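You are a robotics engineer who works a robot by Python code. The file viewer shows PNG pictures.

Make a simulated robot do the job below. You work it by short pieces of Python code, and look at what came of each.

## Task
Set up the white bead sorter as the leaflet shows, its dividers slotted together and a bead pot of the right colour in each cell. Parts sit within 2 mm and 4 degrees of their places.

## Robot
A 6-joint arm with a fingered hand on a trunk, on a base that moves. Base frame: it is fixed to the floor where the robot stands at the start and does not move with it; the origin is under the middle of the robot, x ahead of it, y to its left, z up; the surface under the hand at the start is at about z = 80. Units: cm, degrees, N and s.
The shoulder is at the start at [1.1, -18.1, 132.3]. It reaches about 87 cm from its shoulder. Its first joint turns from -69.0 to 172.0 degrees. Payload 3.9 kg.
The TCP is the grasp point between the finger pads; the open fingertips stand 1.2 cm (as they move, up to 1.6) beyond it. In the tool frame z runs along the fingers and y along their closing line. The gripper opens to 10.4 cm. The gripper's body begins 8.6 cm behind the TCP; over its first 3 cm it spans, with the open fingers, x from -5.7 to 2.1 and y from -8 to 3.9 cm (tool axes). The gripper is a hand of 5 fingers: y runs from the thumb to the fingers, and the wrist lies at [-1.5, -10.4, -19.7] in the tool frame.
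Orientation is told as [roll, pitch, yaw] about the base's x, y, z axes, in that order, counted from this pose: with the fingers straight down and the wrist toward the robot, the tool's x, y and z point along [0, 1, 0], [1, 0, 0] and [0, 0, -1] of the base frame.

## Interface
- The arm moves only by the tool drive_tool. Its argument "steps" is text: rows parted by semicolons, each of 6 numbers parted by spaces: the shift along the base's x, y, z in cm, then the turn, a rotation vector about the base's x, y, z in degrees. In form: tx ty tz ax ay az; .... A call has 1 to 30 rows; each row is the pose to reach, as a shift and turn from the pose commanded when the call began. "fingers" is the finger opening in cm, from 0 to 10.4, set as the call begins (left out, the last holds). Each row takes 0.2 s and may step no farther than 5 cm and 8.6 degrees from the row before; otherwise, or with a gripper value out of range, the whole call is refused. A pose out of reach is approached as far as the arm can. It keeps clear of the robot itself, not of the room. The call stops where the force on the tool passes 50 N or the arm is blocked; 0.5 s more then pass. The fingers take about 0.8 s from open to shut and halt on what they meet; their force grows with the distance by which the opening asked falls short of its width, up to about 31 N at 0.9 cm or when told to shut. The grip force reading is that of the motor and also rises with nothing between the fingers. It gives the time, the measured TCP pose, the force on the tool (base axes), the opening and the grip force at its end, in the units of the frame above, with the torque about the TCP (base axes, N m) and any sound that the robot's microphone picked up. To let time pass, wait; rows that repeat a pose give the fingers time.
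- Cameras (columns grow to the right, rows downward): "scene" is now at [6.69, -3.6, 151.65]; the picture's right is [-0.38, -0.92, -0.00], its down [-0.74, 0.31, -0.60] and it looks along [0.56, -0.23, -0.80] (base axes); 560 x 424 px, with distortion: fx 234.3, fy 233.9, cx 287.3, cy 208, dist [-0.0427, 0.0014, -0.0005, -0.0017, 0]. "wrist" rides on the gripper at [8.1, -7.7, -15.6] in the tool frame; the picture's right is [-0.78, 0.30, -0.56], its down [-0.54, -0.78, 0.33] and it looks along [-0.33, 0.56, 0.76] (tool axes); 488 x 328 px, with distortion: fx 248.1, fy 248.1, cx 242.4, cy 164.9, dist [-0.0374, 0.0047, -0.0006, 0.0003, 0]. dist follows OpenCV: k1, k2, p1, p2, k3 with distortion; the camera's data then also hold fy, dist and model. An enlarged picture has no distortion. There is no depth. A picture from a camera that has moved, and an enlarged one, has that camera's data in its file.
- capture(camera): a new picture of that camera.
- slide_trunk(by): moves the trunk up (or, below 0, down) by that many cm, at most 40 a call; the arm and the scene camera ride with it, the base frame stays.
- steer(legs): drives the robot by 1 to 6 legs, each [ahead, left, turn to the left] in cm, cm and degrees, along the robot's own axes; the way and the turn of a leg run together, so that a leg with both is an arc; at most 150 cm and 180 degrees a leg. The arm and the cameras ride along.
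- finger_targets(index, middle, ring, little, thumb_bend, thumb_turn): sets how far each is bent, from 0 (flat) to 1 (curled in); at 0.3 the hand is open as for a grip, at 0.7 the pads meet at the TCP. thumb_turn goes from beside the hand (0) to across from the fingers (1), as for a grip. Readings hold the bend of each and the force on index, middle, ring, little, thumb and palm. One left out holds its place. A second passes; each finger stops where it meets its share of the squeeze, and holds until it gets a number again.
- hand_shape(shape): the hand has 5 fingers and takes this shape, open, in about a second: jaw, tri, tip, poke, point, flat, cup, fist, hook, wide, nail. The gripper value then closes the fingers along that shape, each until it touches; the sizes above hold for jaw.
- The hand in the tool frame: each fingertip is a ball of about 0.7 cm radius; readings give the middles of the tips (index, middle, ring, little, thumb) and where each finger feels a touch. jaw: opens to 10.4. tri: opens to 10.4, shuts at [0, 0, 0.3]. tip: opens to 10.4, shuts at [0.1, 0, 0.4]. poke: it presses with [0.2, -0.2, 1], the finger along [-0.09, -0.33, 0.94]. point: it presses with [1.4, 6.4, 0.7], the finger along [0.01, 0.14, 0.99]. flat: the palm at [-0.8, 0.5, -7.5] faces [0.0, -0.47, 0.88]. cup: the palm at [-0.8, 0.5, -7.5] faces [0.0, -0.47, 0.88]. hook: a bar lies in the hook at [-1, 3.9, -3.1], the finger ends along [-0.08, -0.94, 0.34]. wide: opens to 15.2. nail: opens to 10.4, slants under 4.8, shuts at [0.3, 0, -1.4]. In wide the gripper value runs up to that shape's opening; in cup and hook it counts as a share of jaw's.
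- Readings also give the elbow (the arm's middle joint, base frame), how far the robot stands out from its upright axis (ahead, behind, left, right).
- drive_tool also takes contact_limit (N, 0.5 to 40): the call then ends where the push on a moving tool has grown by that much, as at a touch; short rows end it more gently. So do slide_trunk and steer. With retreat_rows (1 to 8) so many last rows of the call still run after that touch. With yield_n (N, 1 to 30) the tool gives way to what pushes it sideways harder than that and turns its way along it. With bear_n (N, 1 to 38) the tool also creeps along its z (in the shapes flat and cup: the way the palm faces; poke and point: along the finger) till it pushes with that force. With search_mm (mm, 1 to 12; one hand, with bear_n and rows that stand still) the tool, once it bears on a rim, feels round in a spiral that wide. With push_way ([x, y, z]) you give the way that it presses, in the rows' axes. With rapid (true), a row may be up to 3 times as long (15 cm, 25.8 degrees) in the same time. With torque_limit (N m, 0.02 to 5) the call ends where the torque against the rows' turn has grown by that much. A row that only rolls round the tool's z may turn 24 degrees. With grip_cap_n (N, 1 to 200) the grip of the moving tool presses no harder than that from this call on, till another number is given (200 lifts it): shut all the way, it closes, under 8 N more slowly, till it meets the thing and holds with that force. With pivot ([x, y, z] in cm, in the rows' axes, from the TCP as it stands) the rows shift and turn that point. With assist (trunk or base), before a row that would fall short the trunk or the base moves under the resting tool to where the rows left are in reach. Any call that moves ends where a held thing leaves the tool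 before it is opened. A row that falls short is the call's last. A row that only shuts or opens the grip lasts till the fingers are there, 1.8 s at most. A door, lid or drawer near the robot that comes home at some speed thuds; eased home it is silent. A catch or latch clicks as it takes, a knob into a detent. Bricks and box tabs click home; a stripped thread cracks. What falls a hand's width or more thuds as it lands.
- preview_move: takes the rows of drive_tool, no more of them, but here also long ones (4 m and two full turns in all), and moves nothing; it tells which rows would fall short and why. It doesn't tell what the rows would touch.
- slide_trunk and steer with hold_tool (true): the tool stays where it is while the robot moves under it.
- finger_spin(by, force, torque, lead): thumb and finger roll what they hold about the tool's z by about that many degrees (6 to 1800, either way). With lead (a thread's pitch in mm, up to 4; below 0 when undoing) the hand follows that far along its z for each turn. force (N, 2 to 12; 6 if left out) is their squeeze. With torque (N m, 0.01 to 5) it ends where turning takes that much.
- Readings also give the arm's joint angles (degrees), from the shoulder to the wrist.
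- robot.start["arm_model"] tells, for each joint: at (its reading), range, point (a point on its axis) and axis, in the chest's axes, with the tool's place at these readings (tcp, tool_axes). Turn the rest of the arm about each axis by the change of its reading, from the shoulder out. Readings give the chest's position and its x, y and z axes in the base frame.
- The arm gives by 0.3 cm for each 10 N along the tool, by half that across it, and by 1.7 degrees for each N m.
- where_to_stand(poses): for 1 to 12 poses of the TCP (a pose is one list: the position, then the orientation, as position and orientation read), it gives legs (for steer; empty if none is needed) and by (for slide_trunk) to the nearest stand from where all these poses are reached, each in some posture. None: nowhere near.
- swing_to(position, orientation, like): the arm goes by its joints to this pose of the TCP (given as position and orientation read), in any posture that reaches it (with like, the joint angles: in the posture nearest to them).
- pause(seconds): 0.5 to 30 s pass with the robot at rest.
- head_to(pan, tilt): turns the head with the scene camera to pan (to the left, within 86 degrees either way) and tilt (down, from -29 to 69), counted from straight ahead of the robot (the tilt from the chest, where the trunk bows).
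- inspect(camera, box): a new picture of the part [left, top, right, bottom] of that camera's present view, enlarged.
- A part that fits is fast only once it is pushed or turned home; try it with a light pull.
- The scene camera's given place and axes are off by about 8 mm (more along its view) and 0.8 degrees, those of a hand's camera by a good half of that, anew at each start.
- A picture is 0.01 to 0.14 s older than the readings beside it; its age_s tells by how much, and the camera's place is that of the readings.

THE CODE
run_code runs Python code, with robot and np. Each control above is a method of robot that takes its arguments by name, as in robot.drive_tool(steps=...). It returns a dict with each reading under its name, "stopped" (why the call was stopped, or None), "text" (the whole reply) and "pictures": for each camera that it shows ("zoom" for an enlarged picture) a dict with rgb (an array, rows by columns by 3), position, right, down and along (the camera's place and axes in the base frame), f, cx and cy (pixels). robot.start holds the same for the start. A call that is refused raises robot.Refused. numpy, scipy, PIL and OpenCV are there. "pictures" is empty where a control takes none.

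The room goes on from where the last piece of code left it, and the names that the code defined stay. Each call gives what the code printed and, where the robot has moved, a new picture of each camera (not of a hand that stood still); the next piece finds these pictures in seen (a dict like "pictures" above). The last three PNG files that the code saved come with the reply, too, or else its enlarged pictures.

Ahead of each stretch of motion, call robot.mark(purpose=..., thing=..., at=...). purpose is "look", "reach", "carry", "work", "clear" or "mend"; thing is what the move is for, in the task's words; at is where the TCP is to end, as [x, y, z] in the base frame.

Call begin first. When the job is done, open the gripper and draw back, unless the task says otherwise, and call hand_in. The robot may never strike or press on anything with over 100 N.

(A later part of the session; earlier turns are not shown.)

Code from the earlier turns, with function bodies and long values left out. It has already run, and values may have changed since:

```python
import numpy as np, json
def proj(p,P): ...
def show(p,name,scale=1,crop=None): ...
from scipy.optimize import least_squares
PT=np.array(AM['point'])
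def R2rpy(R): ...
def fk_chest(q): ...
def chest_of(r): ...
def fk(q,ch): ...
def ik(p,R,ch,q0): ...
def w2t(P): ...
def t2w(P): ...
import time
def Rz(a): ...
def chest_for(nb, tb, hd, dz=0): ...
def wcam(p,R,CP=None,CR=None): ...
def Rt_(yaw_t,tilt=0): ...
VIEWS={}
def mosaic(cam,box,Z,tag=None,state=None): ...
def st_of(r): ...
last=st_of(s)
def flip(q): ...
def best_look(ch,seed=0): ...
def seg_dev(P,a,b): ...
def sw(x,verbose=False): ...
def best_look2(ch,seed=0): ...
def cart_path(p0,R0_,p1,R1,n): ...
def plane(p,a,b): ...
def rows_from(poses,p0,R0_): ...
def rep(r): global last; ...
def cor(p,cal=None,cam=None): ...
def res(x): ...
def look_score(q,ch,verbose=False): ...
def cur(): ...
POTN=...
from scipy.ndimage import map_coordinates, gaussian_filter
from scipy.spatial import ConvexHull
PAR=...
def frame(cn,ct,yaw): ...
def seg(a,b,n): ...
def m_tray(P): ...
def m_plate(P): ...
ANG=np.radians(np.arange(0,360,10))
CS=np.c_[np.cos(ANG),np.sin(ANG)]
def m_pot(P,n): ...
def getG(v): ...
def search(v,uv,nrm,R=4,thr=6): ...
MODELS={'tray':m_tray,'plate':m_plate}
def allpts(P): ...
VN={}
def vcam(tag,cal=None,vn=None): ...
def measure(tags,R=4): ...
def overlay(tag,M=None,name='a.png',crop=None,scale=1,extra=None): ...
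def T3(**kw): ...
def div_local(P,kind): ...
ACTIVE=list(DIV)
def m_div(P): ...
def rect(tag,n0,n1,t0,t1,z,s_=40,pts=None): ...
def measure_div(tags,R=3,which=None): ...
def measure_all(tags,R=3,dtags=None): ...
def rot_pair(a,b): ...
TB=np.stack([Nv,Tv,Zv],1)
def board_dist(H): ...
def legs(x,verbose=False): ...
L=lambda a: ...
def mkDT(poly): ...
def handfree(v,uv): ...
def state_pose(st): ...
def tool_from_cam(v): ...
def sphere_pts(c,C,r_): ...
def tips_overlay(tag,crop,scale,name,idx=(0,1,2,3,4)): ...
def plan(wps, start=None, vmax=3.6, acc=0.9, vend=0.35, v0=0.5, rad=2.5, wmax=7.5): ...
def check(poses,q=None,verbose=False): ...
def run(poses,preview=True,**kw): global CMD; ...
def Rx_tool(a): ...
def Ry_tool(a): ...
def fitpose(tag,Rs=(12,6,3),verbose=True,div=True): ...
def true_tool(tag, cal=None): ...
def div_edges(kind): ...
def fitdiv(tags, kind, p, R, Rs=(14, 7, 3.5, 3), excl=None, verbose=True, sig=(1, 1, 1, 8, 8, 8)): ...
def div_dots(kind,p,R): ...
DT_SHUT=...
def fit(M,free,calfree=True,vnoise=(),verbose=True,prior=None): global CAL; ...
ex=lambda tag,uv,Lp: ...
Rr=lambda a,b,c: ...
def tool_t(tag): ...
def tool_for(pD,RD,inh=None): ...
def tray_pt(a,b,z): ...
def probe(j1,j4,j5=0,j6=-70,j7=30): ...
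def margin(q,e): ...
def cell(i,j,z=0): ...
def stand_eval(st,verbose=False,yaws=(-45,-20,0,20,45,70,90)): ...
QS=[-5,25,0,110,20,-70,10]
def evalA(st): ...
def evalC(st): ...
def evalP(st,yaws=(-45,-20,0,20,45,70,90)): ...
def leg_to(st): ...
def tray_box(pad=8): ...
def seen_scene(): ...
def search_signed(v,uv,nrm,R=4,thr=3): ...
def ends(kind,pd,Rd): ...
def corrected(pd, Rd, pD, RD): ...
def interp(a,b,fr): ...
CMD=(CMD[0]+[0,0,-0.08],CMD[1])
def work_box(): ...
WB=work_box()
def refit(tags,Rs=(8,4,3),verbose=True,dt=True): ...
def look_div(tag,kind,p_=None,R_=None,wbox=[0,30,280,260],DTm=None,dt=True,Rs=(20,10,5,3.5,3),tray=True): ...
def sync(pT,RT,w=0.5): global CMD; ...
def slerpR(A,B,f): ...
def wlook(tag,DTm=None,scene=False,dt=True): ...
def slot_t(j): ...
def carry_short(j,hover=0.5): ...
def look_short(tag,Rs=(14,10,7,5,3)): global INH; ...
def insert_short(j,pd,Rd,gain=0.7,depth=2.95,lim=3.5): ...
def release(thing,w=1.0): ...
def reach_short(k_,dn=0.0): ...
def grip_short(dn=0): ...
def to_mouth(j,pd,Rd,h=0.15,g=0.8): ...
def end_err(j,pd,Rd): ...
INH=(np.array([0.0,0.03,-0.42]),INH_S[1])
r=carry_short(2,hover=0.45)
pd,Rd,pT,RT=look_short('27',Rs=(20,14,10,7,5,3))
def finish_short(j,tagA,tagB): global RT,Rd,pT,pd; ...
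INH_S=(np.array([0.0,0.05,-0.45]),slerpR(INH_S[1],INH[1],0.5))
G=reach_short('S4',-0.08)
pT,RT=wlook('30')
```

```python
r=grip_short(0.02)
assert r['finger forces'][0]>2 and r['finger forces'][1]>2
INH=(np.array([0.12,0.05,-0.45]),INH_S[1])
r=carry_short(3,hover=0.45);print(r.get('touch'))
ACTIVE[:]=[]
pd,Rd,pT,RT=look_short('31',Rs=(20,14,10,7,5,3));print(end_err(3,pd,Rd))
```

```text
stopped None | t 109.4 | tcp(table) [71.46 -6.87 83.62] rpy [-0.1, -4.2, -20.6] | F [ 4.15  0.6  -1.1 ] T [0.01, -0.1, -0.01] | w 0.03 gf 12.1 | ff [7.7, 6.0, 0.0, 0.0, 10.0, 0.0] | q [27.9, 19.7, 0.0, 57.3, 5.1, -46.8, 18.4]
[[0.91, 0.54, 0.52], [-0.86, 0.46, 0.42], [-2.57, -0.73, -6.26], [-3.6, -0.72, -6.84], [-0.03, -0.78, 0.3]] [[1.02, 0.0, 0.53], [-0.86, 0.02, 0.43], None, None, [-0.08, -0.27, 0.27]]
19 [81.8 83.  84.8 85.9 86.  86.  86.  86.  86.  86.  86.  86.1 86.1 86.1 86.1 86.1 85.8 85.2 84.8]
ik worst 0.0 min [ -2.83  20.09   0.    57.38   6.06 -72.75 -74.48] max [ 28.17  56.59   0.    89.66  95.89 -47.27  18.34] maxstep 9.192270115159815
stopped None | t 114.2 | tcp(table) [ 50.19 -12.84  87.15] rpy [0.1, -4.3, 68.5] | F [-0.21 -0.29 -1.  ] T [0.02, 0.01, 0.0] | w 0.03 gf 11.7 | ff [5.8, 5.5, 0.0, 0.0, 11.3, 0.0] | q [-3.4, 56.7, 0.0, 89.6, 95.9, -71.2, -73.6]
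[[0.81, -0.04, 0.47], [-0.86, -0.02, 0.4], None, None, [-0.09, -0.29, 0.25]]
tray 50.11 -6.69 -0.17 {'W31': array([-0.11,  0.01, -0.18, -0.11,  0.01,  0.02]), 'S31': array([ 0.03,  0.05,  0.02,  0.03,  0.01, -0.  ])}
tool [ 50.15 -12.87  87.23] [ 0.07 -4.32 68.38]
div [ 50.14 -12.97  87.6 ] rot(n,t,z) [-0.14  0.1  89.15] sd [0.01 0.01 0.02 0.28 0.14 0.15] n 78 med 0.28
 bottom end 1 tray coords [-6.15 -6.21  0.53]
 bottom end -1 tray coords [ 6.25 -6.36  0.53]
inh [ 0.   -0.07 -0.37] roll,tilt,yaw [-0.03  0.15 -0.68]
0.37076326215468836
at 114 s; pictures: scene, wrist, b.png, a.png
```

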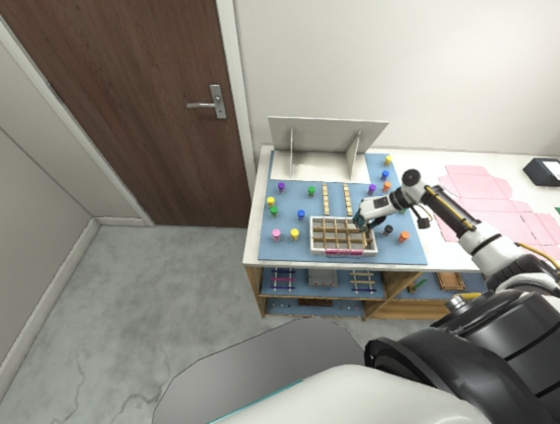

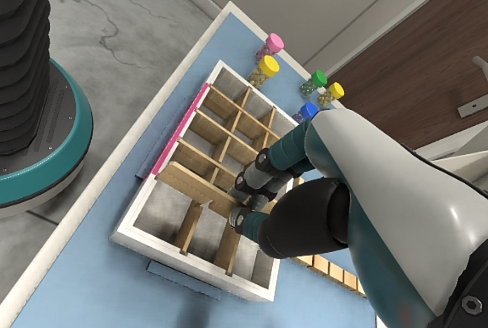

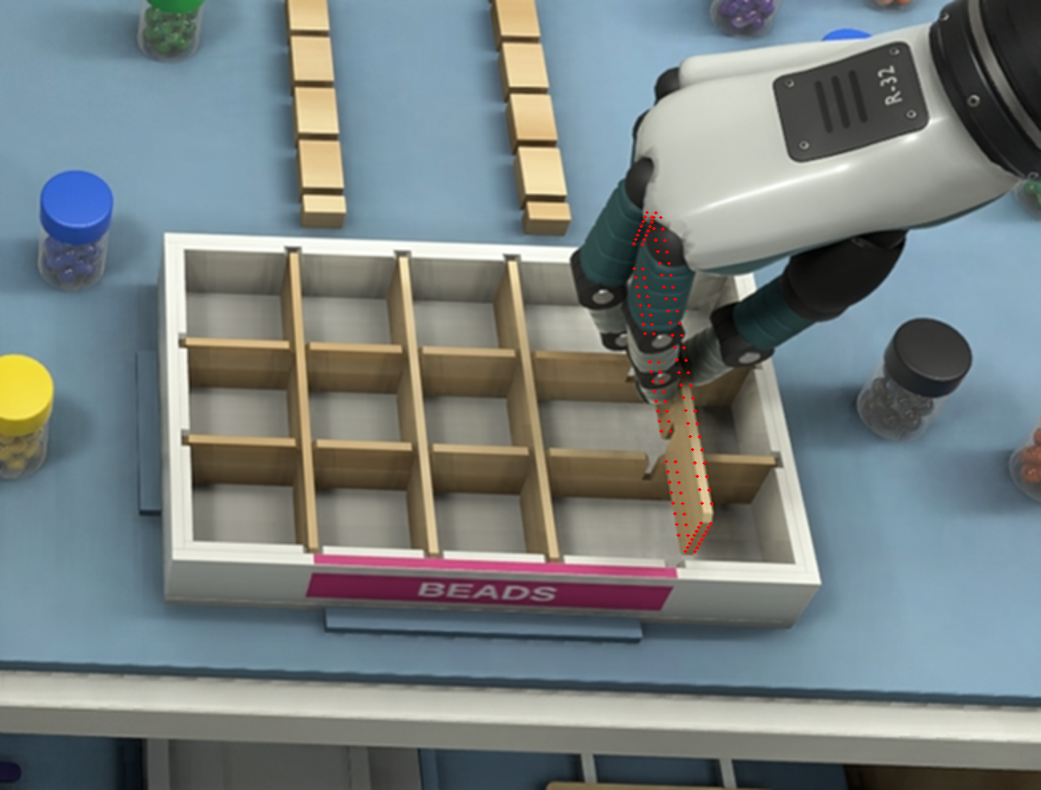

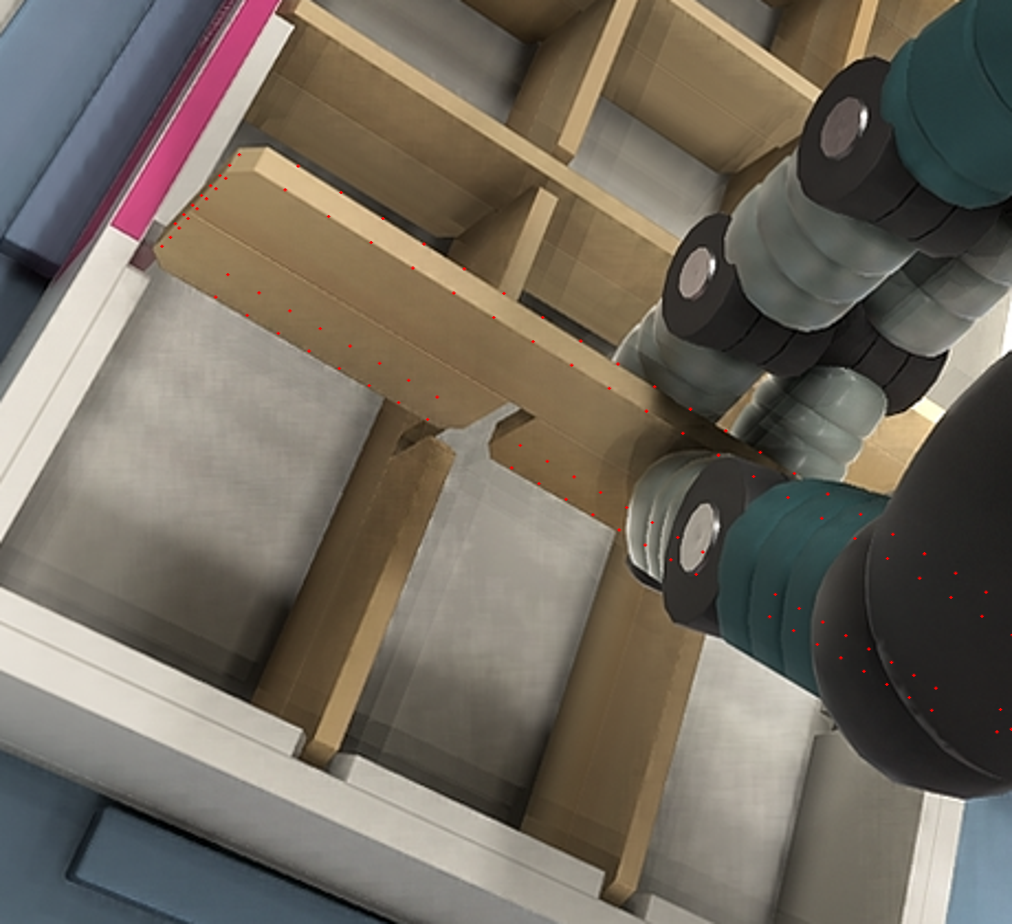

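```python
finish_short(3,'32','33')
```

```text
corr [-0.04  0.23 -0.39]
stopped None | t 115.3 | tcp(table) [ 50.12 -12.59  86.68] rpy [0.1, -4.4, 69.0] | F [ 0.11 -0.28 -0.1 ] T [0.0, -0.04, 0.03] | w 0.03 gf 11.9 | ff [5.8, 5.7, 0.0, 0.1, 11.4, 0.0] | q [-2.4, 55.2, 0.0, 88.6, 94.6, -72.4, -74.3]
tray 50.1 -6.69 -0.19 {'W32': array([-0.02, -0.12, -0.17, -0.01,  0.05, -0.01]), 'S32': array([0.04, 0.04, 0.02, 0.03, 0.  , 0.  ])}
tool [ 50.17 -12.63  86.7 ] [ 0.14 -4.38 68.87]
div [ 50.17 -12.73  87.08] rot(n,t,z) [ 0.03 -0.03 89.75] sd [0.01 0.01 0.02 0.3  0.14 0.15] n 76 med 0.22
 bottom end 1 tray coords [-6.12 -6.03  0.01]
 bottom end -1 tray coords [ 6.28 -6.04  0.01]
inh [ 0.01 -0.07 -0.38] roll,tilt,yaw [ 0.   -0.04 -0.06]
end err 0.08287954824165578
corr [-0.06  0.03 -0.  ]
stopped stopped in row 8: the force on the tool changed by as much as was asked; the commanded pose now lies on the row's line, as far along as the tool got | t 117.4 | tcp(table) [ 50.22 -12.46  85.49] rpy [0.2, -4.2, 68.8] | F [ 2.06 -0.94 -0.4 ] T [0.01, 0.03, 0.0] | w 0.03 gf 11.2 | ff [5.5, 6.1, 0.1, 0.0, 11.7, 0.1] | q [-1.8, 53.2, 0.0, 87.1, 93.0, -72.9, -75.5]
[[0.79, 0.02, 0.36], [-0.72, 0.11, 0.3], None, None, [0.03, -0.24, 0.3]]
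tray 50.1 -6.69 -0.2 {'W33': array([-0.02,  0.05, -0.12, -0.01,  0.03, -0.01]), 'S33': array([ 0.03,  0.02, -0.02,  0.01,  0.01,  0.  ])}
tool [ 50.1  -12.54  85.54] [ 0.06 -4.33 68.83] cmd [ 50.22 -12.46  85.49] [ 0.05 -4.28 69.19]
top z [ 50.09 -12.64  85.91]
at 117 s; pictures: scene, wrist, a.png, b.png
```

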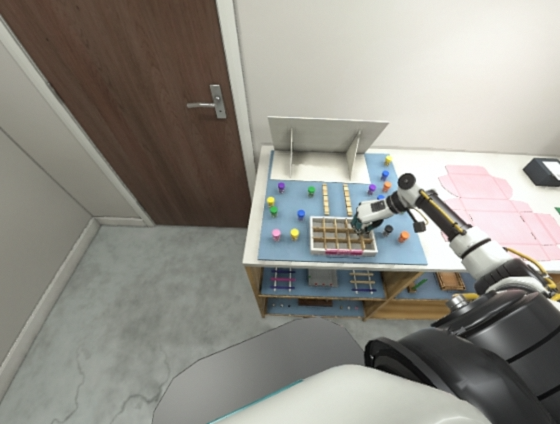

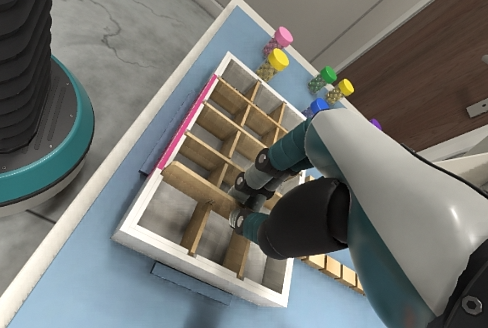

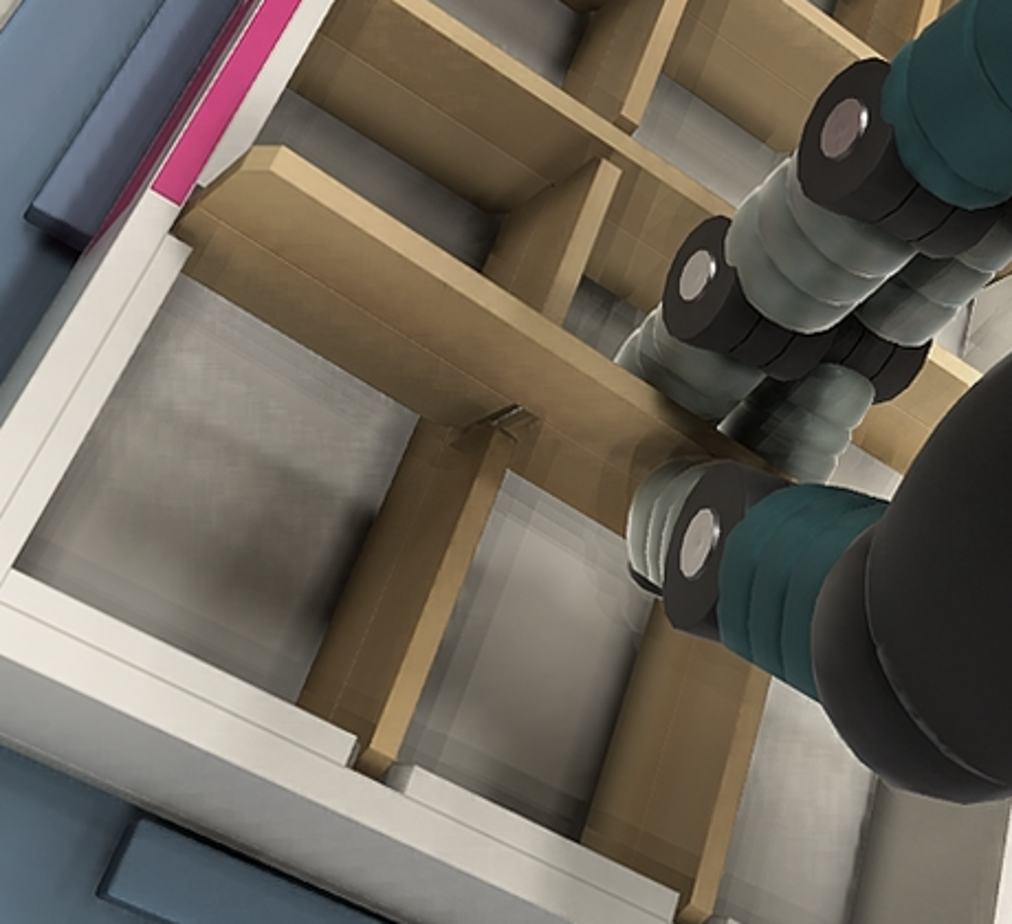

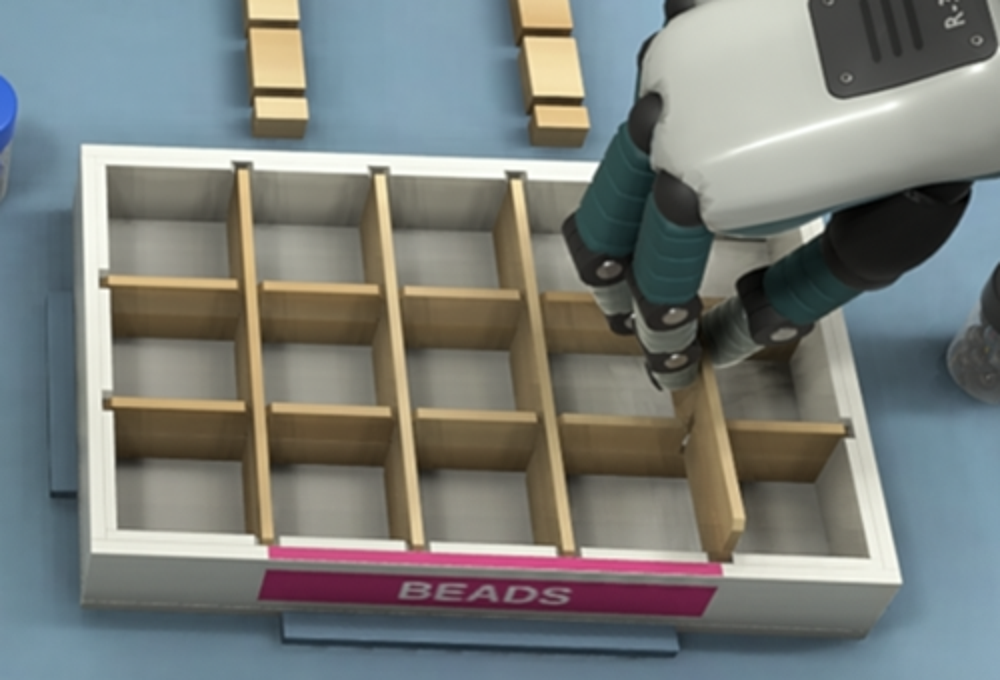

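```python
b=CMD[0]+t2w([0.05,-0.03,0])
r=run([(b+[0,0,-z],CMD[1]) for z in (0.05,0.2,0.4,0.7,1.05,1.35,1.55,1.72)],preview=False,contact_limit=5);print(r.get('touch'))
pT,RT=wlook('34',DTm=DT_SHUT,scene=True);print('top z',(pT+RT@INH[0]))
show(VIEWS['W34'],'a.png',2.2,crop=(440,440,900,860));show(VIEWS['S34'],'b.png',2,crop=(280,180,780,520))
```

```text
stopped None | t 119.3 | tcp(table) [ 50.21 -12.53  83.9 ] rpy [0.0, -4.4, 68.9] | F [-0.3  -0.33  2.7 ] T [-0.04, 0.0, 0.01] | w 0.03 gf 11.8 | ff [4.8, 6.4, 0.1, 0.0, 12.1, 0.0] | q [-0.2, 50.4, 0.0, 83.9, 90.8, -74.0, -77.9]
[[0.96, -0.06, 0.38], [-0.68, 0.03, 0.24], None, None, [0.02, -0.29, 0.3]]
tray 50.1 -6.79 -0.15 {'W34': array([-0.08,  0.04, -0.11,  0.  ,  0.05,  0.03]), 'S34': array([ 0.02,  0.  , -0.02,  0.01,  0.01,  0.  ])}
tool [ 50.22 -12.6   83.97] [-0.   -4.37 68.91] cmd [ 50.27 -12.49  83.77] [ 0.05 -4.28 69.19]
top z [ 50.21 -12.69  84.34]
at 119 s; pictures: scene, wrist, a.png, b.png
```

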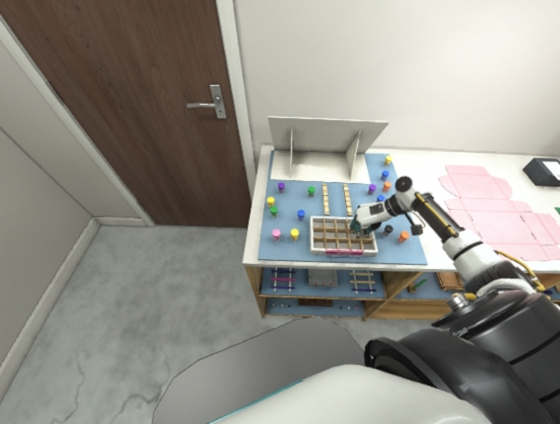

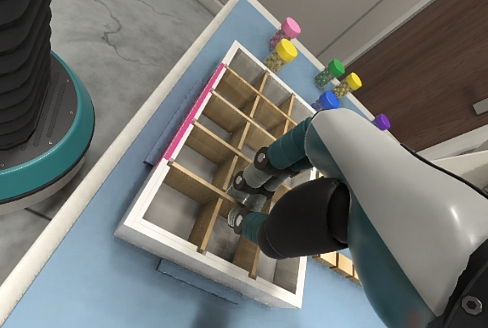

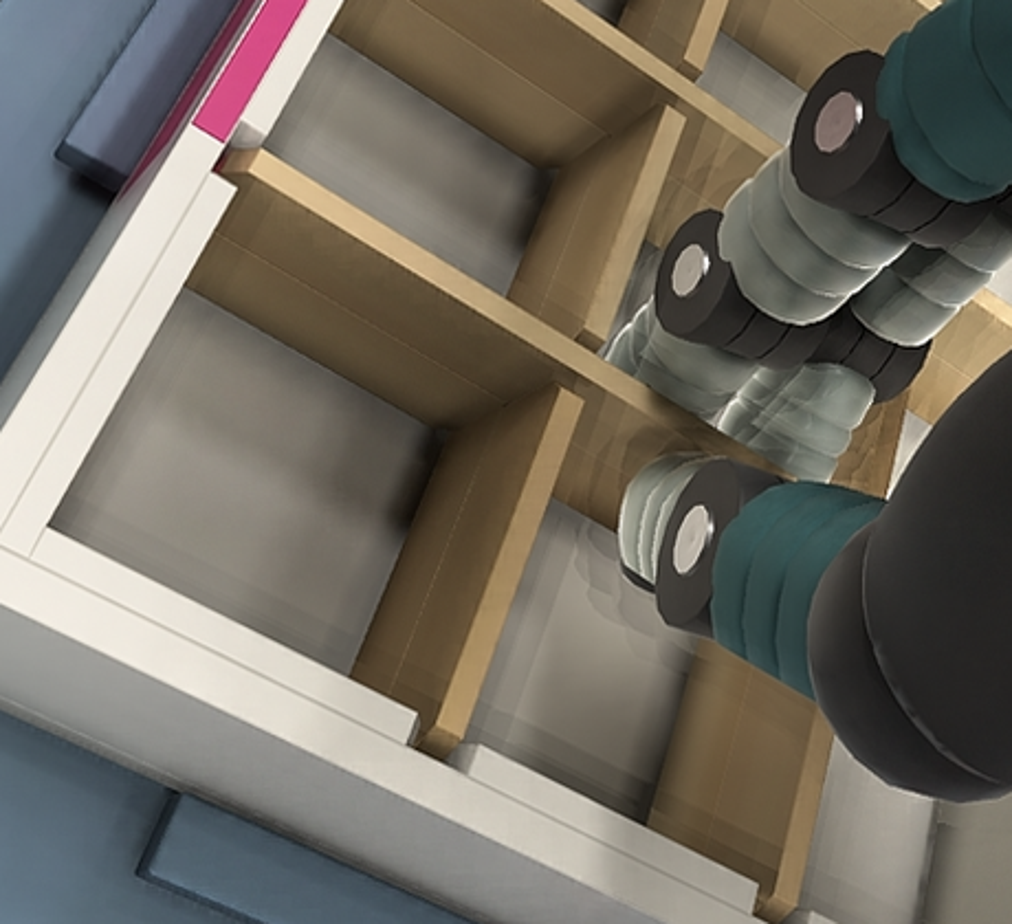

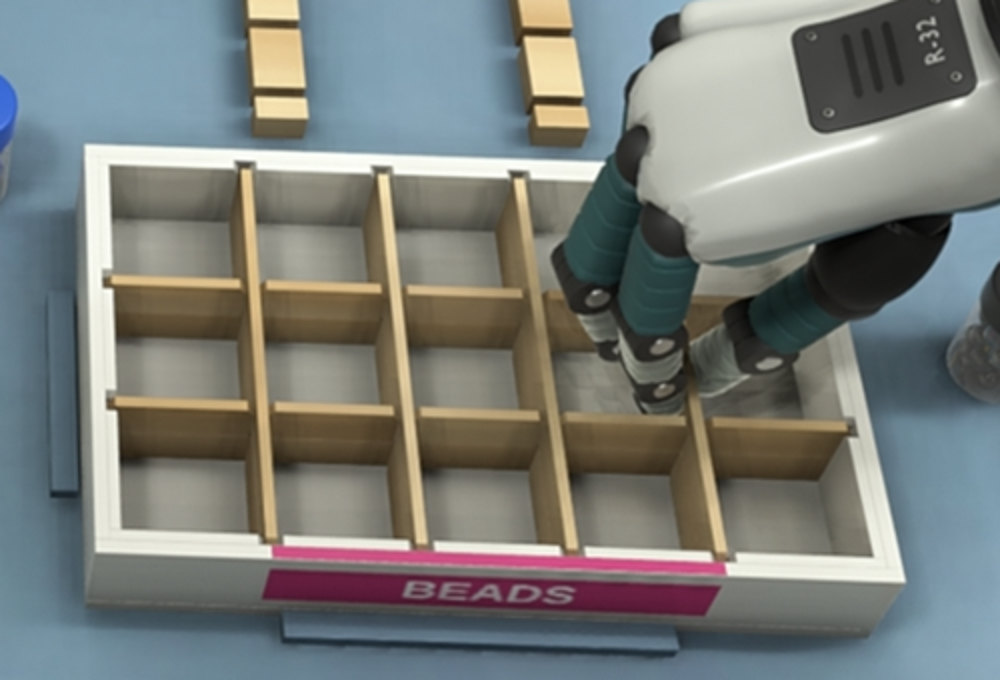

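```python
print({n:(round(PAR[n+'_n'],2),round(PAR[n+'_t'],2)) for n in POTN})
def pose_margin(P,y,ch,zs=(85,90.2),q0=QS):
    return min(margin(*ik(t2w([P[0],P[1],z]),Rt_(y),ch,q0)) for z in zs)
def potxy(n): return np.array([PAR[n+'_n'],PAR[n+'_t']])
def evalCst(st):
    ch=chest_for(*st);sh=w2t(ch[0]+ch[1]@PT[1]);out={}
    for n in('yellowR','blueR1'):
        d_=potxy(n)-sh[:2];y0=np.degrees(np.arctan2(d_[1],d_[0]))-8
        out[n]=pose_margin(potxy(n),y0,ch,zs=(85,87),q0=[50,20,0,40,10,-50,20])
        if out[n]<0: return out[n]-50,out
    for j in range(5): out[f'c0{j}']=max(pose_margin(cell(0,j)[:2],y,ch) for y in((-45,0,45,90,135) if j in(0,2,4) else (-45,0,45,135)))
    return min(out.values()),out
res_=[];t0=time.time()
for dz in(0,-6,-12):
    for tb in(-18,-12,-6,0):
        for hd in(10,20,30,40):
            m,o=evalCst((6,tb,hd,dz));res_.append((round(float(m),1),tb,hd,dz,{k_:int(v_) for k_,v_ in o.items()}))
res_.sort(key=lambda x:-x[0])
for o in res_[:14]: print(o)
print(time.time()-t0)
```

```text
{'pink': (48.97, 15.46), 'yellowL2': (49.35, 9.36), 'blueL': (57.54, 7.22), 'greenL1': (69.02, 3.25), 'purpleL': (70.69, 14.92), 'red': (60.31, -22.24), 'yellowL1': (63.05, 18.41), 'greenL2': (58.64, 16.99), 'blueR1': (79.36, -27.61), 'purpleR': (71.22, -20.62), 'blueR2': (65.73, -22.85), 'orangeR1': (72.92, -26.98), 'yellowR': (88.92, -31.24), 'greenR': (62.31, -30.92), 'black': (52.18, -22.7), 'orangeR2': (49.76, -27.59)}
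(10.2, -18, 30, 0, {'yellowR': 12, 'blueR1': 31, 'c00': 20, 'c01': 10, 'c02': 23, 'c03': 21, 'c04': 23})
(9.2, -18, 30, -6, {'yellowR': 30, 'blueR1': 21, 'c00': 22, 'c01': 9, 'c02': 16, 'c03': 22, 'c04': 9})
(7.9, -12, 20, -12, {'yellowR': 30, 'blueR1': 29, 'c00': 8, 'c01': 9, 'c02': 13, 'c03': 7, 'c04': 16})
(6.4, -12, 20, -6, {'yellowR': 13, 'blueR1': 35, 'c00': 15, 'c01': 6, 'c02': 18, 'c03': 8, 'c04': 15})
(5.7, -18, 40, 0, {'yellowR': 22, 'blueR1': 5, 'c00': 25, 'c01': 29, 'c02': 17, 'c03': 14, 'c04': 11})
(4.4, -12, 30, 0, {'yellowR': 4, 'blueR1': 23, 'c00': 25, 'c01': 18, 'c02': 24, 'c03': 17, 'c04': 11})
(1.1, -12, 30, -6, {'yellowR': 25, 'blueR1': 1, 'c00': 18, 'c01': 18, 'c02': 18, 'c03': 6, 'c04': 1})
(-1.3, -18, 20, -12, {'yellowR': 30, 'blueR1': 32, 'c00': 4, 'c01': -1, 'c02': 11, 'c03': 7, 'c04': 12})
(-2.1, -18, 20, -6, {'yellowR': 15, 'blueR1': 41, 'c00': 10, 'c01': -2, 'c02': 17, 'c03': 9, 'c04': 17})
(-13.3, -18, 10, -12, {'yellowR': 1, 'blueR1': 34, 'c00': 0, 'c01': -13, 'c02': 0, 'c03': -1, 'c04': 8})
(-20.4, -6, 20, -12, {'yellowR': 25, 'blueR1': 17, 'c00': 14, 'c01': 3, 'c02': 12, 'c03': 7, 'c04': -20})
(-21.3, 0, 20, -12, {'yellowR': 12, 'blueR1': 1, 'c00': 7, 'c01': 16, 'c02': -3, 'c03': -21, 'c04': -20})
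(-51.6, -12, 10, -12, {'yellowR': -1})
(-70.1, -6, 20, -6, {'yellowR': -20})
14.5491623878479
at 119 s; pictures: none, as the robot has not moved
```

```python
sync(pT+[0,0,-0.1],RT,0.4)
robot.mark(purpose='clear',thing='short divider',at=L(CMD[0]+[0,0,5.2]))
r=run([(CMD[0]+[0,0,z],CMD[1]) for z in (0.04,0.1,0.5,1.5,3.0,4.4,5.2)],preview=False,fingers=1.1)
robot.mark(purpose='reach',thing='red bead pot',at=L(t2w([PAR['red_n'],PAR['red_t'],85.25])))
r=robot.hand_shape(shape='tip');rep(r);print(r['fingertips'],r['bend'])
chB=chest_of(last);chC=chest_for(6,-17,30,0)
YS=np.arange(-90,151,15)
print('          ',YS)
for nm,ch in(('B',chB),('C',chC)):
    print(nm)
    for n in (POTN if nm=='B' else ['red','greenR','orangeR1','blueR1','yellowR','blueR2','purpleR']):
        print(n.ljust(10),np.array([int(max(-9,pose_margin(potxy(n),y,ch))) for y in YS]))
    for i in range(3 if nm=='B' else 2):
        for j in range(5): print(f'c{i}{j}'.ljust(10),np.array([int(max(-9,pose_margin(cell(i,j),y,ch,zs=(85.5,90.6)))) for y in YS]))
```

```text
stopped None | t 121.8 | tcp(table) [ 50.19 -12.65  88.96] rpy [0.0, -4.4, 68.9] | F [ 0.59 -0.42  0.2 ] T [-0.01, 0.01, 0.02] | w 1.21 gf 0.0 | ff [0.1, 0.0, 0.1, 0.0, 0.0, 0.0] | q [-4.0, 59.3, 0.0, 92.1, 97.9, -70.7, -71.7]
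stopped None | t 122.7 | tcp(table) [ 50.21 -12.62  88.93] rpy [0.0, -4.4, 68.9] | F [ 0.37 -0.71  0.  ] T [0.0, -0.01, -0.03] | w 10.0 gf 0.1 | ff [0.1, 0.1, 0.1, 0.1, 0.1, 0.1] | q [-4.0, 59.2, 0.0, 92.0, 97.9, -70.8, -71.8]
[[-0.04, 5.52, 0.35], [-0.92, -0.48, -4.51], [-2.5, -0.68, -5.59], [-3.76, -0.76, -6.19], [0.06, -5.94, 0.2]] [0.32, 0.92, 0.95, 0.96, 0.3, 0.97]
           [-90 -75 -60 -45 -30 -15   0  15  30  45  60  75  90 105 120 135 150]
B
pink       [-9 -9 -9 -9 -9 -9 -9 -9 -9 -2  2  7 11  7  0 -9 -9]
yellowL2   [-5 -8 -9 -9 -9 -9 -9 -4  0  7 12 17 16  8  0 -9 -9]
blueL      [ 3  4  2  1  1  2  5  9 13 18 22 25 18 10  3 -1 -9]
greenL1    [-9 -9  3 16 17 18 20 23 27 31 26 -9 -9 -9 -9 -9 -9]
purpleL    [-9 -9 -9 -9 -9 10 12 15 18 15 -9 -9 -9 -9 -9 -9 -9]
red        [10 16 23 31 37 30 25 20 18 20 23 23 -9 -9 -9 -9 -9]
yellowL1   [-9 -9 -9  0  0  0  1  4  7 11 15 18 14 -9 -9 -9 -9]
greenL2    [-9  0 -2 -4 -5 -4 -3  0  3  7 12 16 19 15 -9 -9 -9]
blueR1     [-9 -9 -9 -9 -9 -9 -9 -9 -9 -9 -9 -9 -9 -9 -9 -9 -9]
purpleR    [-9 -9  5 22 30 33 33 26 -9 -9 -9 -9 -9 -9 -9 -9 -9]
blueR2     [10 25 30 37 40 37 33 30 29 26 -9 -9 -9 -9 -9 -9 -9]
orangeR1   [-9 -9 -9 -9 -9 -9 -9 -9 -9 -9 -9 -9 -9 -9 -9 -9 -9]
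yellowR    [-9 -9 -9 -9 -9 -9 -9 -9 -9 -9 -9 -9 -9 -9 -9 -9 -9]
greenR     [21 26 33 33 27 22 19 17 18 -9 -9 -9 -9 -9 -9 -9 -9]
black      [ 1  8 18 29 20 -9 -9 -9 -9 -9 -3  7 16 16  3 -9 -9]
orangeR2   [ 4 14 21 -9 -9 -9 -9 -9 -9 -9 -9 -1  8 16  5 -9 -9]
c00        [ 0  4  3  2  3  6  9 14 20 25 30 29 20 10  1 -9 -9]
c01        [-1  5  7  7  9 11 15 21 26 32 36 34 23 12  1 -9 -9]
c02        [-1  5 12 12 14 17 22 27 30 32 31 32 26 13  2 -9 -9]
c03        [-1  5 12 18 20 24 29 29 27 23 22 25 28 14  2 -9 -9]
c04        [ 0  5 12 20 26 30 29 21 15 12 15 20 25 15  2 -9 -9]
c10        [-9  0 -1 -2 -1  0  4 10 16 22 27 31 23 13  2 -9 -9]
c11        [-9  3  3  2  4  7 11 17 22 24 27 32 28 16  4 -9 -9]
c12        [-9  2  8  8 10 14 20 21 22 24 24 25 29 19  6 -9 -9]
c13        [-9  2  9 14 17 22 22 22 18 12 11 16 22 22  8 -9 -9]
c14        [-9  2 10 18 25 23 21 -9 -9 -9 -5  7 16 22  9 -9 -9]
c20        [-9 -5 -7 -8 -7 -5 -1  5 12 17 19 23 27 16  4 -9 -9]
c21        [-9  0 -2 -2 -1  2  8 15 15 16 19 24 29 22  8 -9 -9]
c22        [-9  1  3  3  6 11 15 15 16 18 14 16 21 26 12 -1 -9]
c23        [-9  0  8 10 15 16 15 16 -9 -9 -9 -1 11 19 15  1 -9]
c24        [-9  0  8 17 18 16 -9 -9 -9 -9 -9 -9  1 12 17  4 -9]
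C
red        [-9 -9 -9  3 12 19 17 -9 -9 -9 -9 -9 -9 -9 -2  9 15]
greenR     [-9 -9  5 10 -9 -9 -9 -9 -9 -9 -9 -9 -9 -9 -9 -4  6]
orangeR1   [-2  2  9 17 28 20  7 -9 -9 -9 -9  0  9 16 -9 -9 -9]
blueR1     [-9 14 18 25 33 27 21 15 12 10 13 18 -9 -9 -9 -9 -9]
yellowR    [-9 -9 -9 -9 -9 10 13 -9 -9 -9 -9 -9 -9 -9 -9 -9 -9]
blueR2     [-9 -9  0  7 17 28 18 -9 -9 -9 -9 -9 -9  3 12 18  5]
purpleR    [-9  0  5 12 20 30 30 22 14  7  5  9 14 21 19 -9 -9]
c00        [-9 -9 -1 -4 -6 -7 -6 -4  0  4 10 16 21 24 17  7 -1]
c01        [-9 -9 -1 -3 -4 -5 -4 -1  2  8 14 21 25 30 21 10  0]
c02        [-9 -9 -9 -1 -2 -3 -1  1  7 14 17 18 22 26 28 16  3]
c03        [-9 -9 -9  0  0  0  2  8 14 13 14 16 19 21 25 23  9]
c04        [-9 -9 -9  1  2  5 10 12 11 12 -9 -9 -9 -7  9 19 15]
c10        [-9 -9 -8 -9 -9 -9 -9 -9 -9 -4  2  9 15 19 15  7 -2]
c11        [-9 -9 -7 -9 -9 -9 -9 -9 -6  0  6 14 19 23 21 11  0]
c12        [-9 -9 -6 -8 -9 -9 -9 -7  0  7 11 12 15 19 24 18  5]
c13        [-9 -9 -9 -7 -8 -8 -5  0  7  8  8 10 12 16 21 26 12]
c14        [-9 -9 -9 -4 -4 -2  2  8  6  6  8 -9 -9 -9  1 15 19]
at 123 s; pictures: scene, wrist
```

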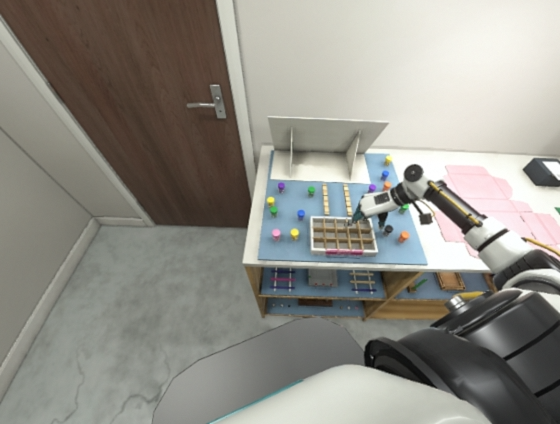

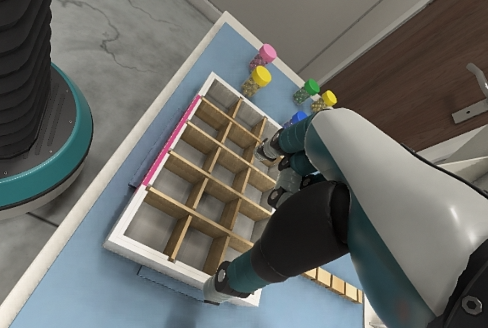

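```python
SKIP=set()
def m_pot(P,n):
    c=np.array([P[n+'_n'],P[n+'_t']]);r_,z,h,f=P['pr'],P.get(n+'_z',P['pz']),P['ph'],P['pf'];o=np.ones(len(ANG))
    return np.r_[np.c_[c+CS*(r_-f),o*z],np.c_[c+CS*r_,o*(z-f)],np.c_[c+CS*r_,o*(z-h)]]
def allpts(P):
    E={}
    for m in MODELS.values(): E.update(m(P))
    for n in POTN:
        if n not in SKIP: E[n]=m_pot(P,n)
    return E
def hand_caps(st):
    ft=np.array(st['fingertips']);i,t=ft[0],ft[4]
    return [(i,i+[0.1,0.75,-1.55],0.8),(i+[0.1,0.75,-1.55],i+[0.4,1.5,-3.9],0.95),(i+[0.4,1.5,-3.9],np.array([0.6,2.2,-8.5]),1.15),
            (t,t+[0,-0.85,-2.0],0.85),(t+[0,-0.85,-2.0],t+[0,-1.2,-5.0],1.1),(t+[0,-1.2,-5.0],np.array([-0.3,-4.5,-9]),1.7)]
def near_hand(c,st,pT,RT,uv,pad=0.1):
    bad=np.zeros(len(uv),bool)
    for a,b,r_ in hand_caps(st):
        X=t2w(pT+seg(a,b,8)@RT.T);u=proj(c,X);rad=c['f']*(r_+pad)/((X-c['position'])@c['along'])
        bad|=(np.linalg.norm(uv[:,None]-u[None],axis=2)<rad[None]).any(1)
    return bad
A2=np.radians(np.arange(0,360,5));CS2=np.c_[np.cos(A2),np.sin(A2)]
def lid_local():
    r_,h,f=PAR['pr'],PAR['ph'],PAR['pf'];o=np.ones(len(A2))
    return np.r_[np.c_[CS2*(r_-f),0*o],np.c_[CS2*r_,-f*o],np.c_[CS2*r_,-h*o]]
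def chroma(c): return c/np.maximum(c.sum(-1,keepdims=True),1)
def fit_lid(tags,X0,hand=None,zsig=0.02,Rs=(18,9,4,3),verbose=True):
    X=np.array(X0,float);LL=lid_local()
    for R_ in Rs:
        Ms=[]
        for tag in tags:
            c=vcam(tag);v=VIEWS[tag];G=getG(v);uv=proj(c,t2w(X+LL));idx=ConvexHull(uv).vertices;u=uv[idx]
            tn=np.roll(u,-1,0)-np.roll(u,1,0);l1=np.linalg.norm(np.roll(u,-1,0)-u,axis=1);keep=np.maximum(np.roll(l1,1),l1)<3*np.median(l1)
            idx,u,tn=idx[keep],u[keep],tn[keep];nr=np.c_[tn[:,1],-tn[:,0]];nr/=np.linalg.norm(nr,axis=1)[:,None]
            nr*=np.sign(((u-u.mean(0))*nr).sum(1))[:,None]
            cs=proj(c,t2w(X+np.c_[CS*0.6,np.zeros(len(CS))]));smp=lambda q:np.stack([map_coordinates(G[...,k],[q[:,1],q[:,0]],order=1,mode='nearest') for k in range(3)],-1)
            cc=smp(cs);sat=cc.max(1)-cc.min(1);ref=chroma(np.median(cc[sat>=np.median(sat)],0))
            Rr_=R_*(1 if v['cam']=='wrist' else 0.55);m,ok,g=search(v,u,nr,max(Rr_,2.5),thr=4)
            ci,co=chroma(smp(m-3*nr)),chroma(smp(m+3*nr));di,do=np.linalg.norm(ci-ref,axis=1),np.linalg.norm(co-ref,axis=1)
            gd=np.linalg.norm(ref-1/3);ok&=(di<0.55*gd)&(do>di+0.15*gd)
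            if hand is not None: ok&=~near_hand(c,v['state'],hand[0],hand[1],u)
            if v['cam']=='wrist' and 'DT' in v: ok&=handfree(v,u)
            if ok.sum()>=4: Ms.append((c,LL[idx[ok]],m[ok],nr[ok]))
        if not Ms: print('no lid edges');return None
        def f(x):
            e=np.concatenate([((proj(c,t2w(x+Lp))-m)*nr).sum(1) for c,Lp,m,nr in Ms])/(R_/5)
            return np.r_[np.sign(e)*np.sqrt(np.log1p(e*e)),(x-X0)/[1,1,zsig]]
        r=least_squares(f,X);X=r.x
    sd=np.sqrt(np.diag(np.linalg.inv(r.jac.T@r.jac)))
    if verbose: print('lid',X,'sd',sd,'n',[len(m[1]) for m in Ms],'med',round(float(np.median(np.abs(r.fun))),2))
    return X
DT_TIP=mkDT([(262,150),(280,125),(315,106),(345,106),(385,133),(488,176),(488,328),(368,328),(348,262),(290,285),(255,270),(262,225),(285,195),(268,185)])
CNT=[40]
def plook(scene=True,center=None):
    CNT[0]+=1;tag=str(CNT[0])
    v=mosaic('wrist',[0,0,370,328],3,'W'+tag,last);v['DT']=DT_TIP;tags=['W'+tag]
    mosaic('scene',WB,6,'S'+tag,last);tags.append('S'+tag)
    refit(tags,dt=False,verbose=False)
    pT,RT=tool_t('W'+tag);print(tag,'tool',pT,R2rpy(TB@RT),'cmd',w2t(CMD[0]),'tray',np.array([PAR['tn'],PAR['tt'],PAR['tyaw']]),'VN',VN['W'+tag])
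    return tags,pT,RT
def show_lid(tags,X,names=('a.png','b.png')):
    for tag,nm in zip(tags,names):
        c=vcam(tag);D=X+lid_local()[::2];D=D[ConvexHull(proj(c,t2w(D))).vertices];u=proj(c,t2w(X))[0];h=170 if tag[0]=='W' else 110
        overlay(tag,name=nm,extra=D,crop=(int(u[0]-h),int(u[1]-h*.8),int(u[0]+h),int(u[1]+h*.8)),scale=2.2 if tag[0]=='W' else 3)
ZP=PAR['pz'];GD=0.12;ROT_TIP=-2.5
def RP(y): return Rt_(y)@Rx_tool(ROT_TIP)
G=np.r_[potxy('red'),ZP-GD];c0=w2t(CMD[0])
poses=plan([(G+[-1,1,3.6],RP(70),1.8),(G+[0,0,1.6],RP(70))],vmax=3.2,acc=0.9,vend=0.3)
w_,Q=check(poses,verbose=True);print([int(margin(q,0)) for q in Q])
r=run(poses,fingers=4.0);print(r['fingertips'])
tags,pT,RT=plook();X=fit_lid(tags,np.r_[potxy('red'),ZP],(pT,RT));show_lid(tags,X)
```

```text
ik worst 0.0 min [ -2.36  49.82   0.    50.31  83.4  -77.94 -81.06] max [ 24.12  58.41   0.    89.16  97.47 -71.72 -71.74] maxstep 7.170768503688649
[21, 21, 22, 23, 24, 25, 27, 29, 30]
stopped None | t 125.0 | tcp(table) [ 60.61 -22.31  86.55] rpy [0.2, -2.2, 49.5] | F [-0.22  0.88  0.3 ] T [-0.04, 0.01, 0.01] | w 4.11 gf 0.0 | ff [0.0, 0.0, 0.1, 0.1, 0.1, 0.0] | q [23.2, 50.1, 0.0, 52.2, 83.5, -77.8, -79.7]
[[0.04, 2.74, 0.39], [-0.89, -0.39, -4.71], [-2.45, -0.72, -5.51], [-3.66, -0.74, -6.22], [0.02, -2.79, 0.29]]
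41 tool [ 60.45 -22.28  86.75] [ 0.21 -2.33 49.45] cmd [ 60.31 -22.24  86.86] tray [50.09 -6.79 -0.15] VN [ 0.06  0.1  -0.1   0.07  0.05  0.07]
lid [ 60.3  -22.25  85.38] sd [0.01 0.   0.01] n [63, 70] med 0.3
at 125 s; pictures: scene, wrist, a.png, b.png
```

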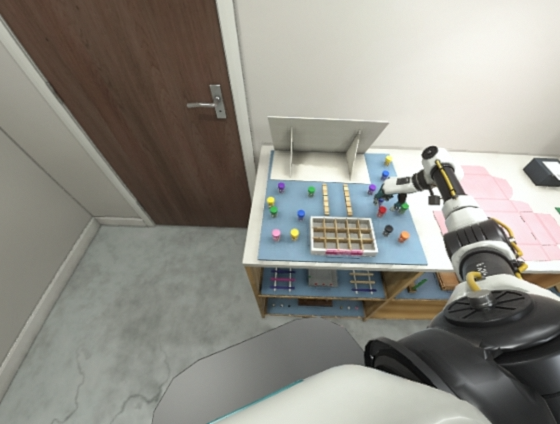

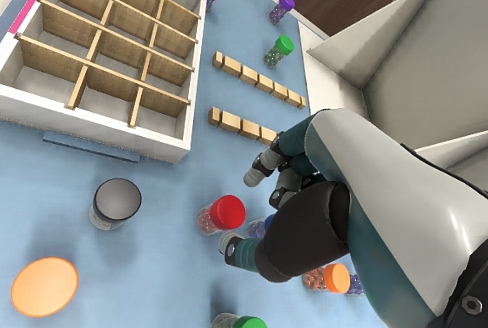

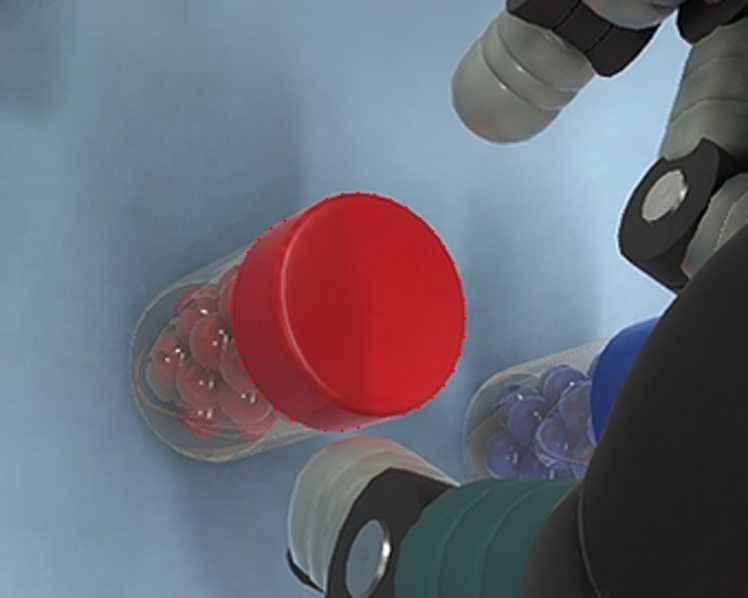

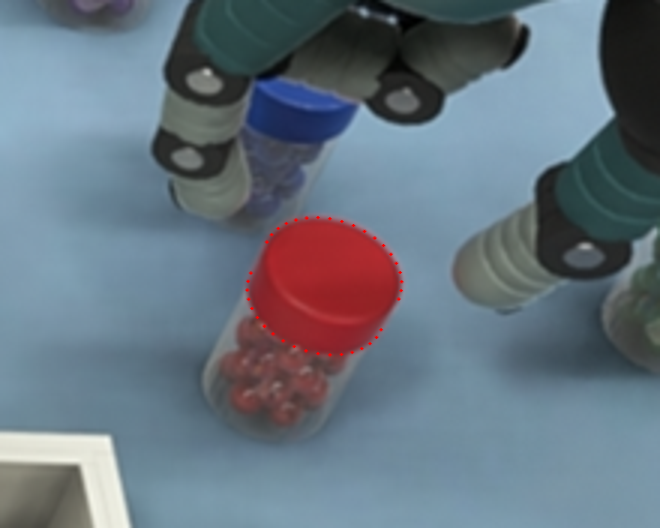

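```python
def descend(dP,gain=0.8,fr=(.25,.6,.87,1),**kw):
    dxy=np.r_[dP[:2]*gain,0]
    return run([(CMD[0]+t2w(dxy*min(1,f*2)+[0,0,dP[2]*f]),CMD[1]) for f in fr],preview=False,**kw)
def close_pot(cap=7):
    r=robot.drive_tool(steps='0 0 0 0 0 0',fingers=0,grip_cap_n=cap);rep(r)
    print(r['fingertips'],r.get('touch'));return r
r=descend(np.r_[X[:2],ZP-GD]-pT)
tags,pT,RT=plook();X=fit_lid(tags,X,(pT,RT));print('lid in tool',RT.T@(X-pT))
SKIP.add('red')
r=close_pot()
tags,pT,RT=plook();X2=fit_lid(tags,X,(pT,RT),zsig=0.05);print('lid in tool',RT.T@(X2-pT),'moved',X2-X);show_lid(tags,X2)
```

```text
stopped None | t 126.9 | tcp(table) [ 60.1  -22.18  85.19] rpy [0.1, -2.2, 49.4] | F [ 0.27 -0.43  1.5 ] T [0.01, 0.01, 0.01] | w 4.11 gf 0.1 | ff [0.0, 0.0, 0.0, 0.0, 0.0, 0.1] | q [23.2, 49.0, 0.0, 50.4, 82.9, -76.8, -81.4]
42 tool [ 60.05 -22.14  85.27] [ 0.15 -2.23 49.43] cmd [ 60.19 -22.22  85.36] tray [50.1  -6.79 -0.15] VN [ 0.03 -0.01 -0.09 -0.01 -0.04  0.02]
lid [ 60.31 -22.25  85.38] sd [0.01 0.   0.01] n [64, 70] med 0.31
lid in tool [-0.28 -0.01 -0.11]
stopped None | t 128.2 | tcp(table) [ 60.11 -22.21  85.2 ] rpy [0.1, -2.2, 49.4] | F [ 0.32 -0.84 -0.4 ] T [-0.01, -0.01, 0.0] | w 2.27 gf 6.9 | ff [5.1, 0.1, 0.1, 0.0, 5.5, 0.0] | q [23.2, 49.0, 0.0, 50.4, 82.9, -76.9, -81.4]
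[[0.0, 1.8, 0.44], [-0.86, -0.42, -4.87], [-2.56, -0.72, -5.82], [-3.62, -0.76, -6.37], [0.0, -1.76, 0.33]] [[-0.09, 1.28, 0.35], None, None, None, [-0.04, -1.21, 0.32]]
43 tool [ 60.06 -22.16  85.3 ] [ 0.15 -2.27 49.4 ] cmd [ 60.19 -22.22  85.36] tray [50.1  -6.79 -0.15] VN [ 0.03 -0.02 -0.11 -0.01 -0.03  0.03]
lid [ 60.37 -22.2   85.38] sd [0.01 0.01 0.01] n [27, 53] med 0.29
lid in tool [-0.31  0.08 -0.09] moved [0.06 0.05 0.01]
at 128 s; pictures: scene, wrist, a.png, b.png
```

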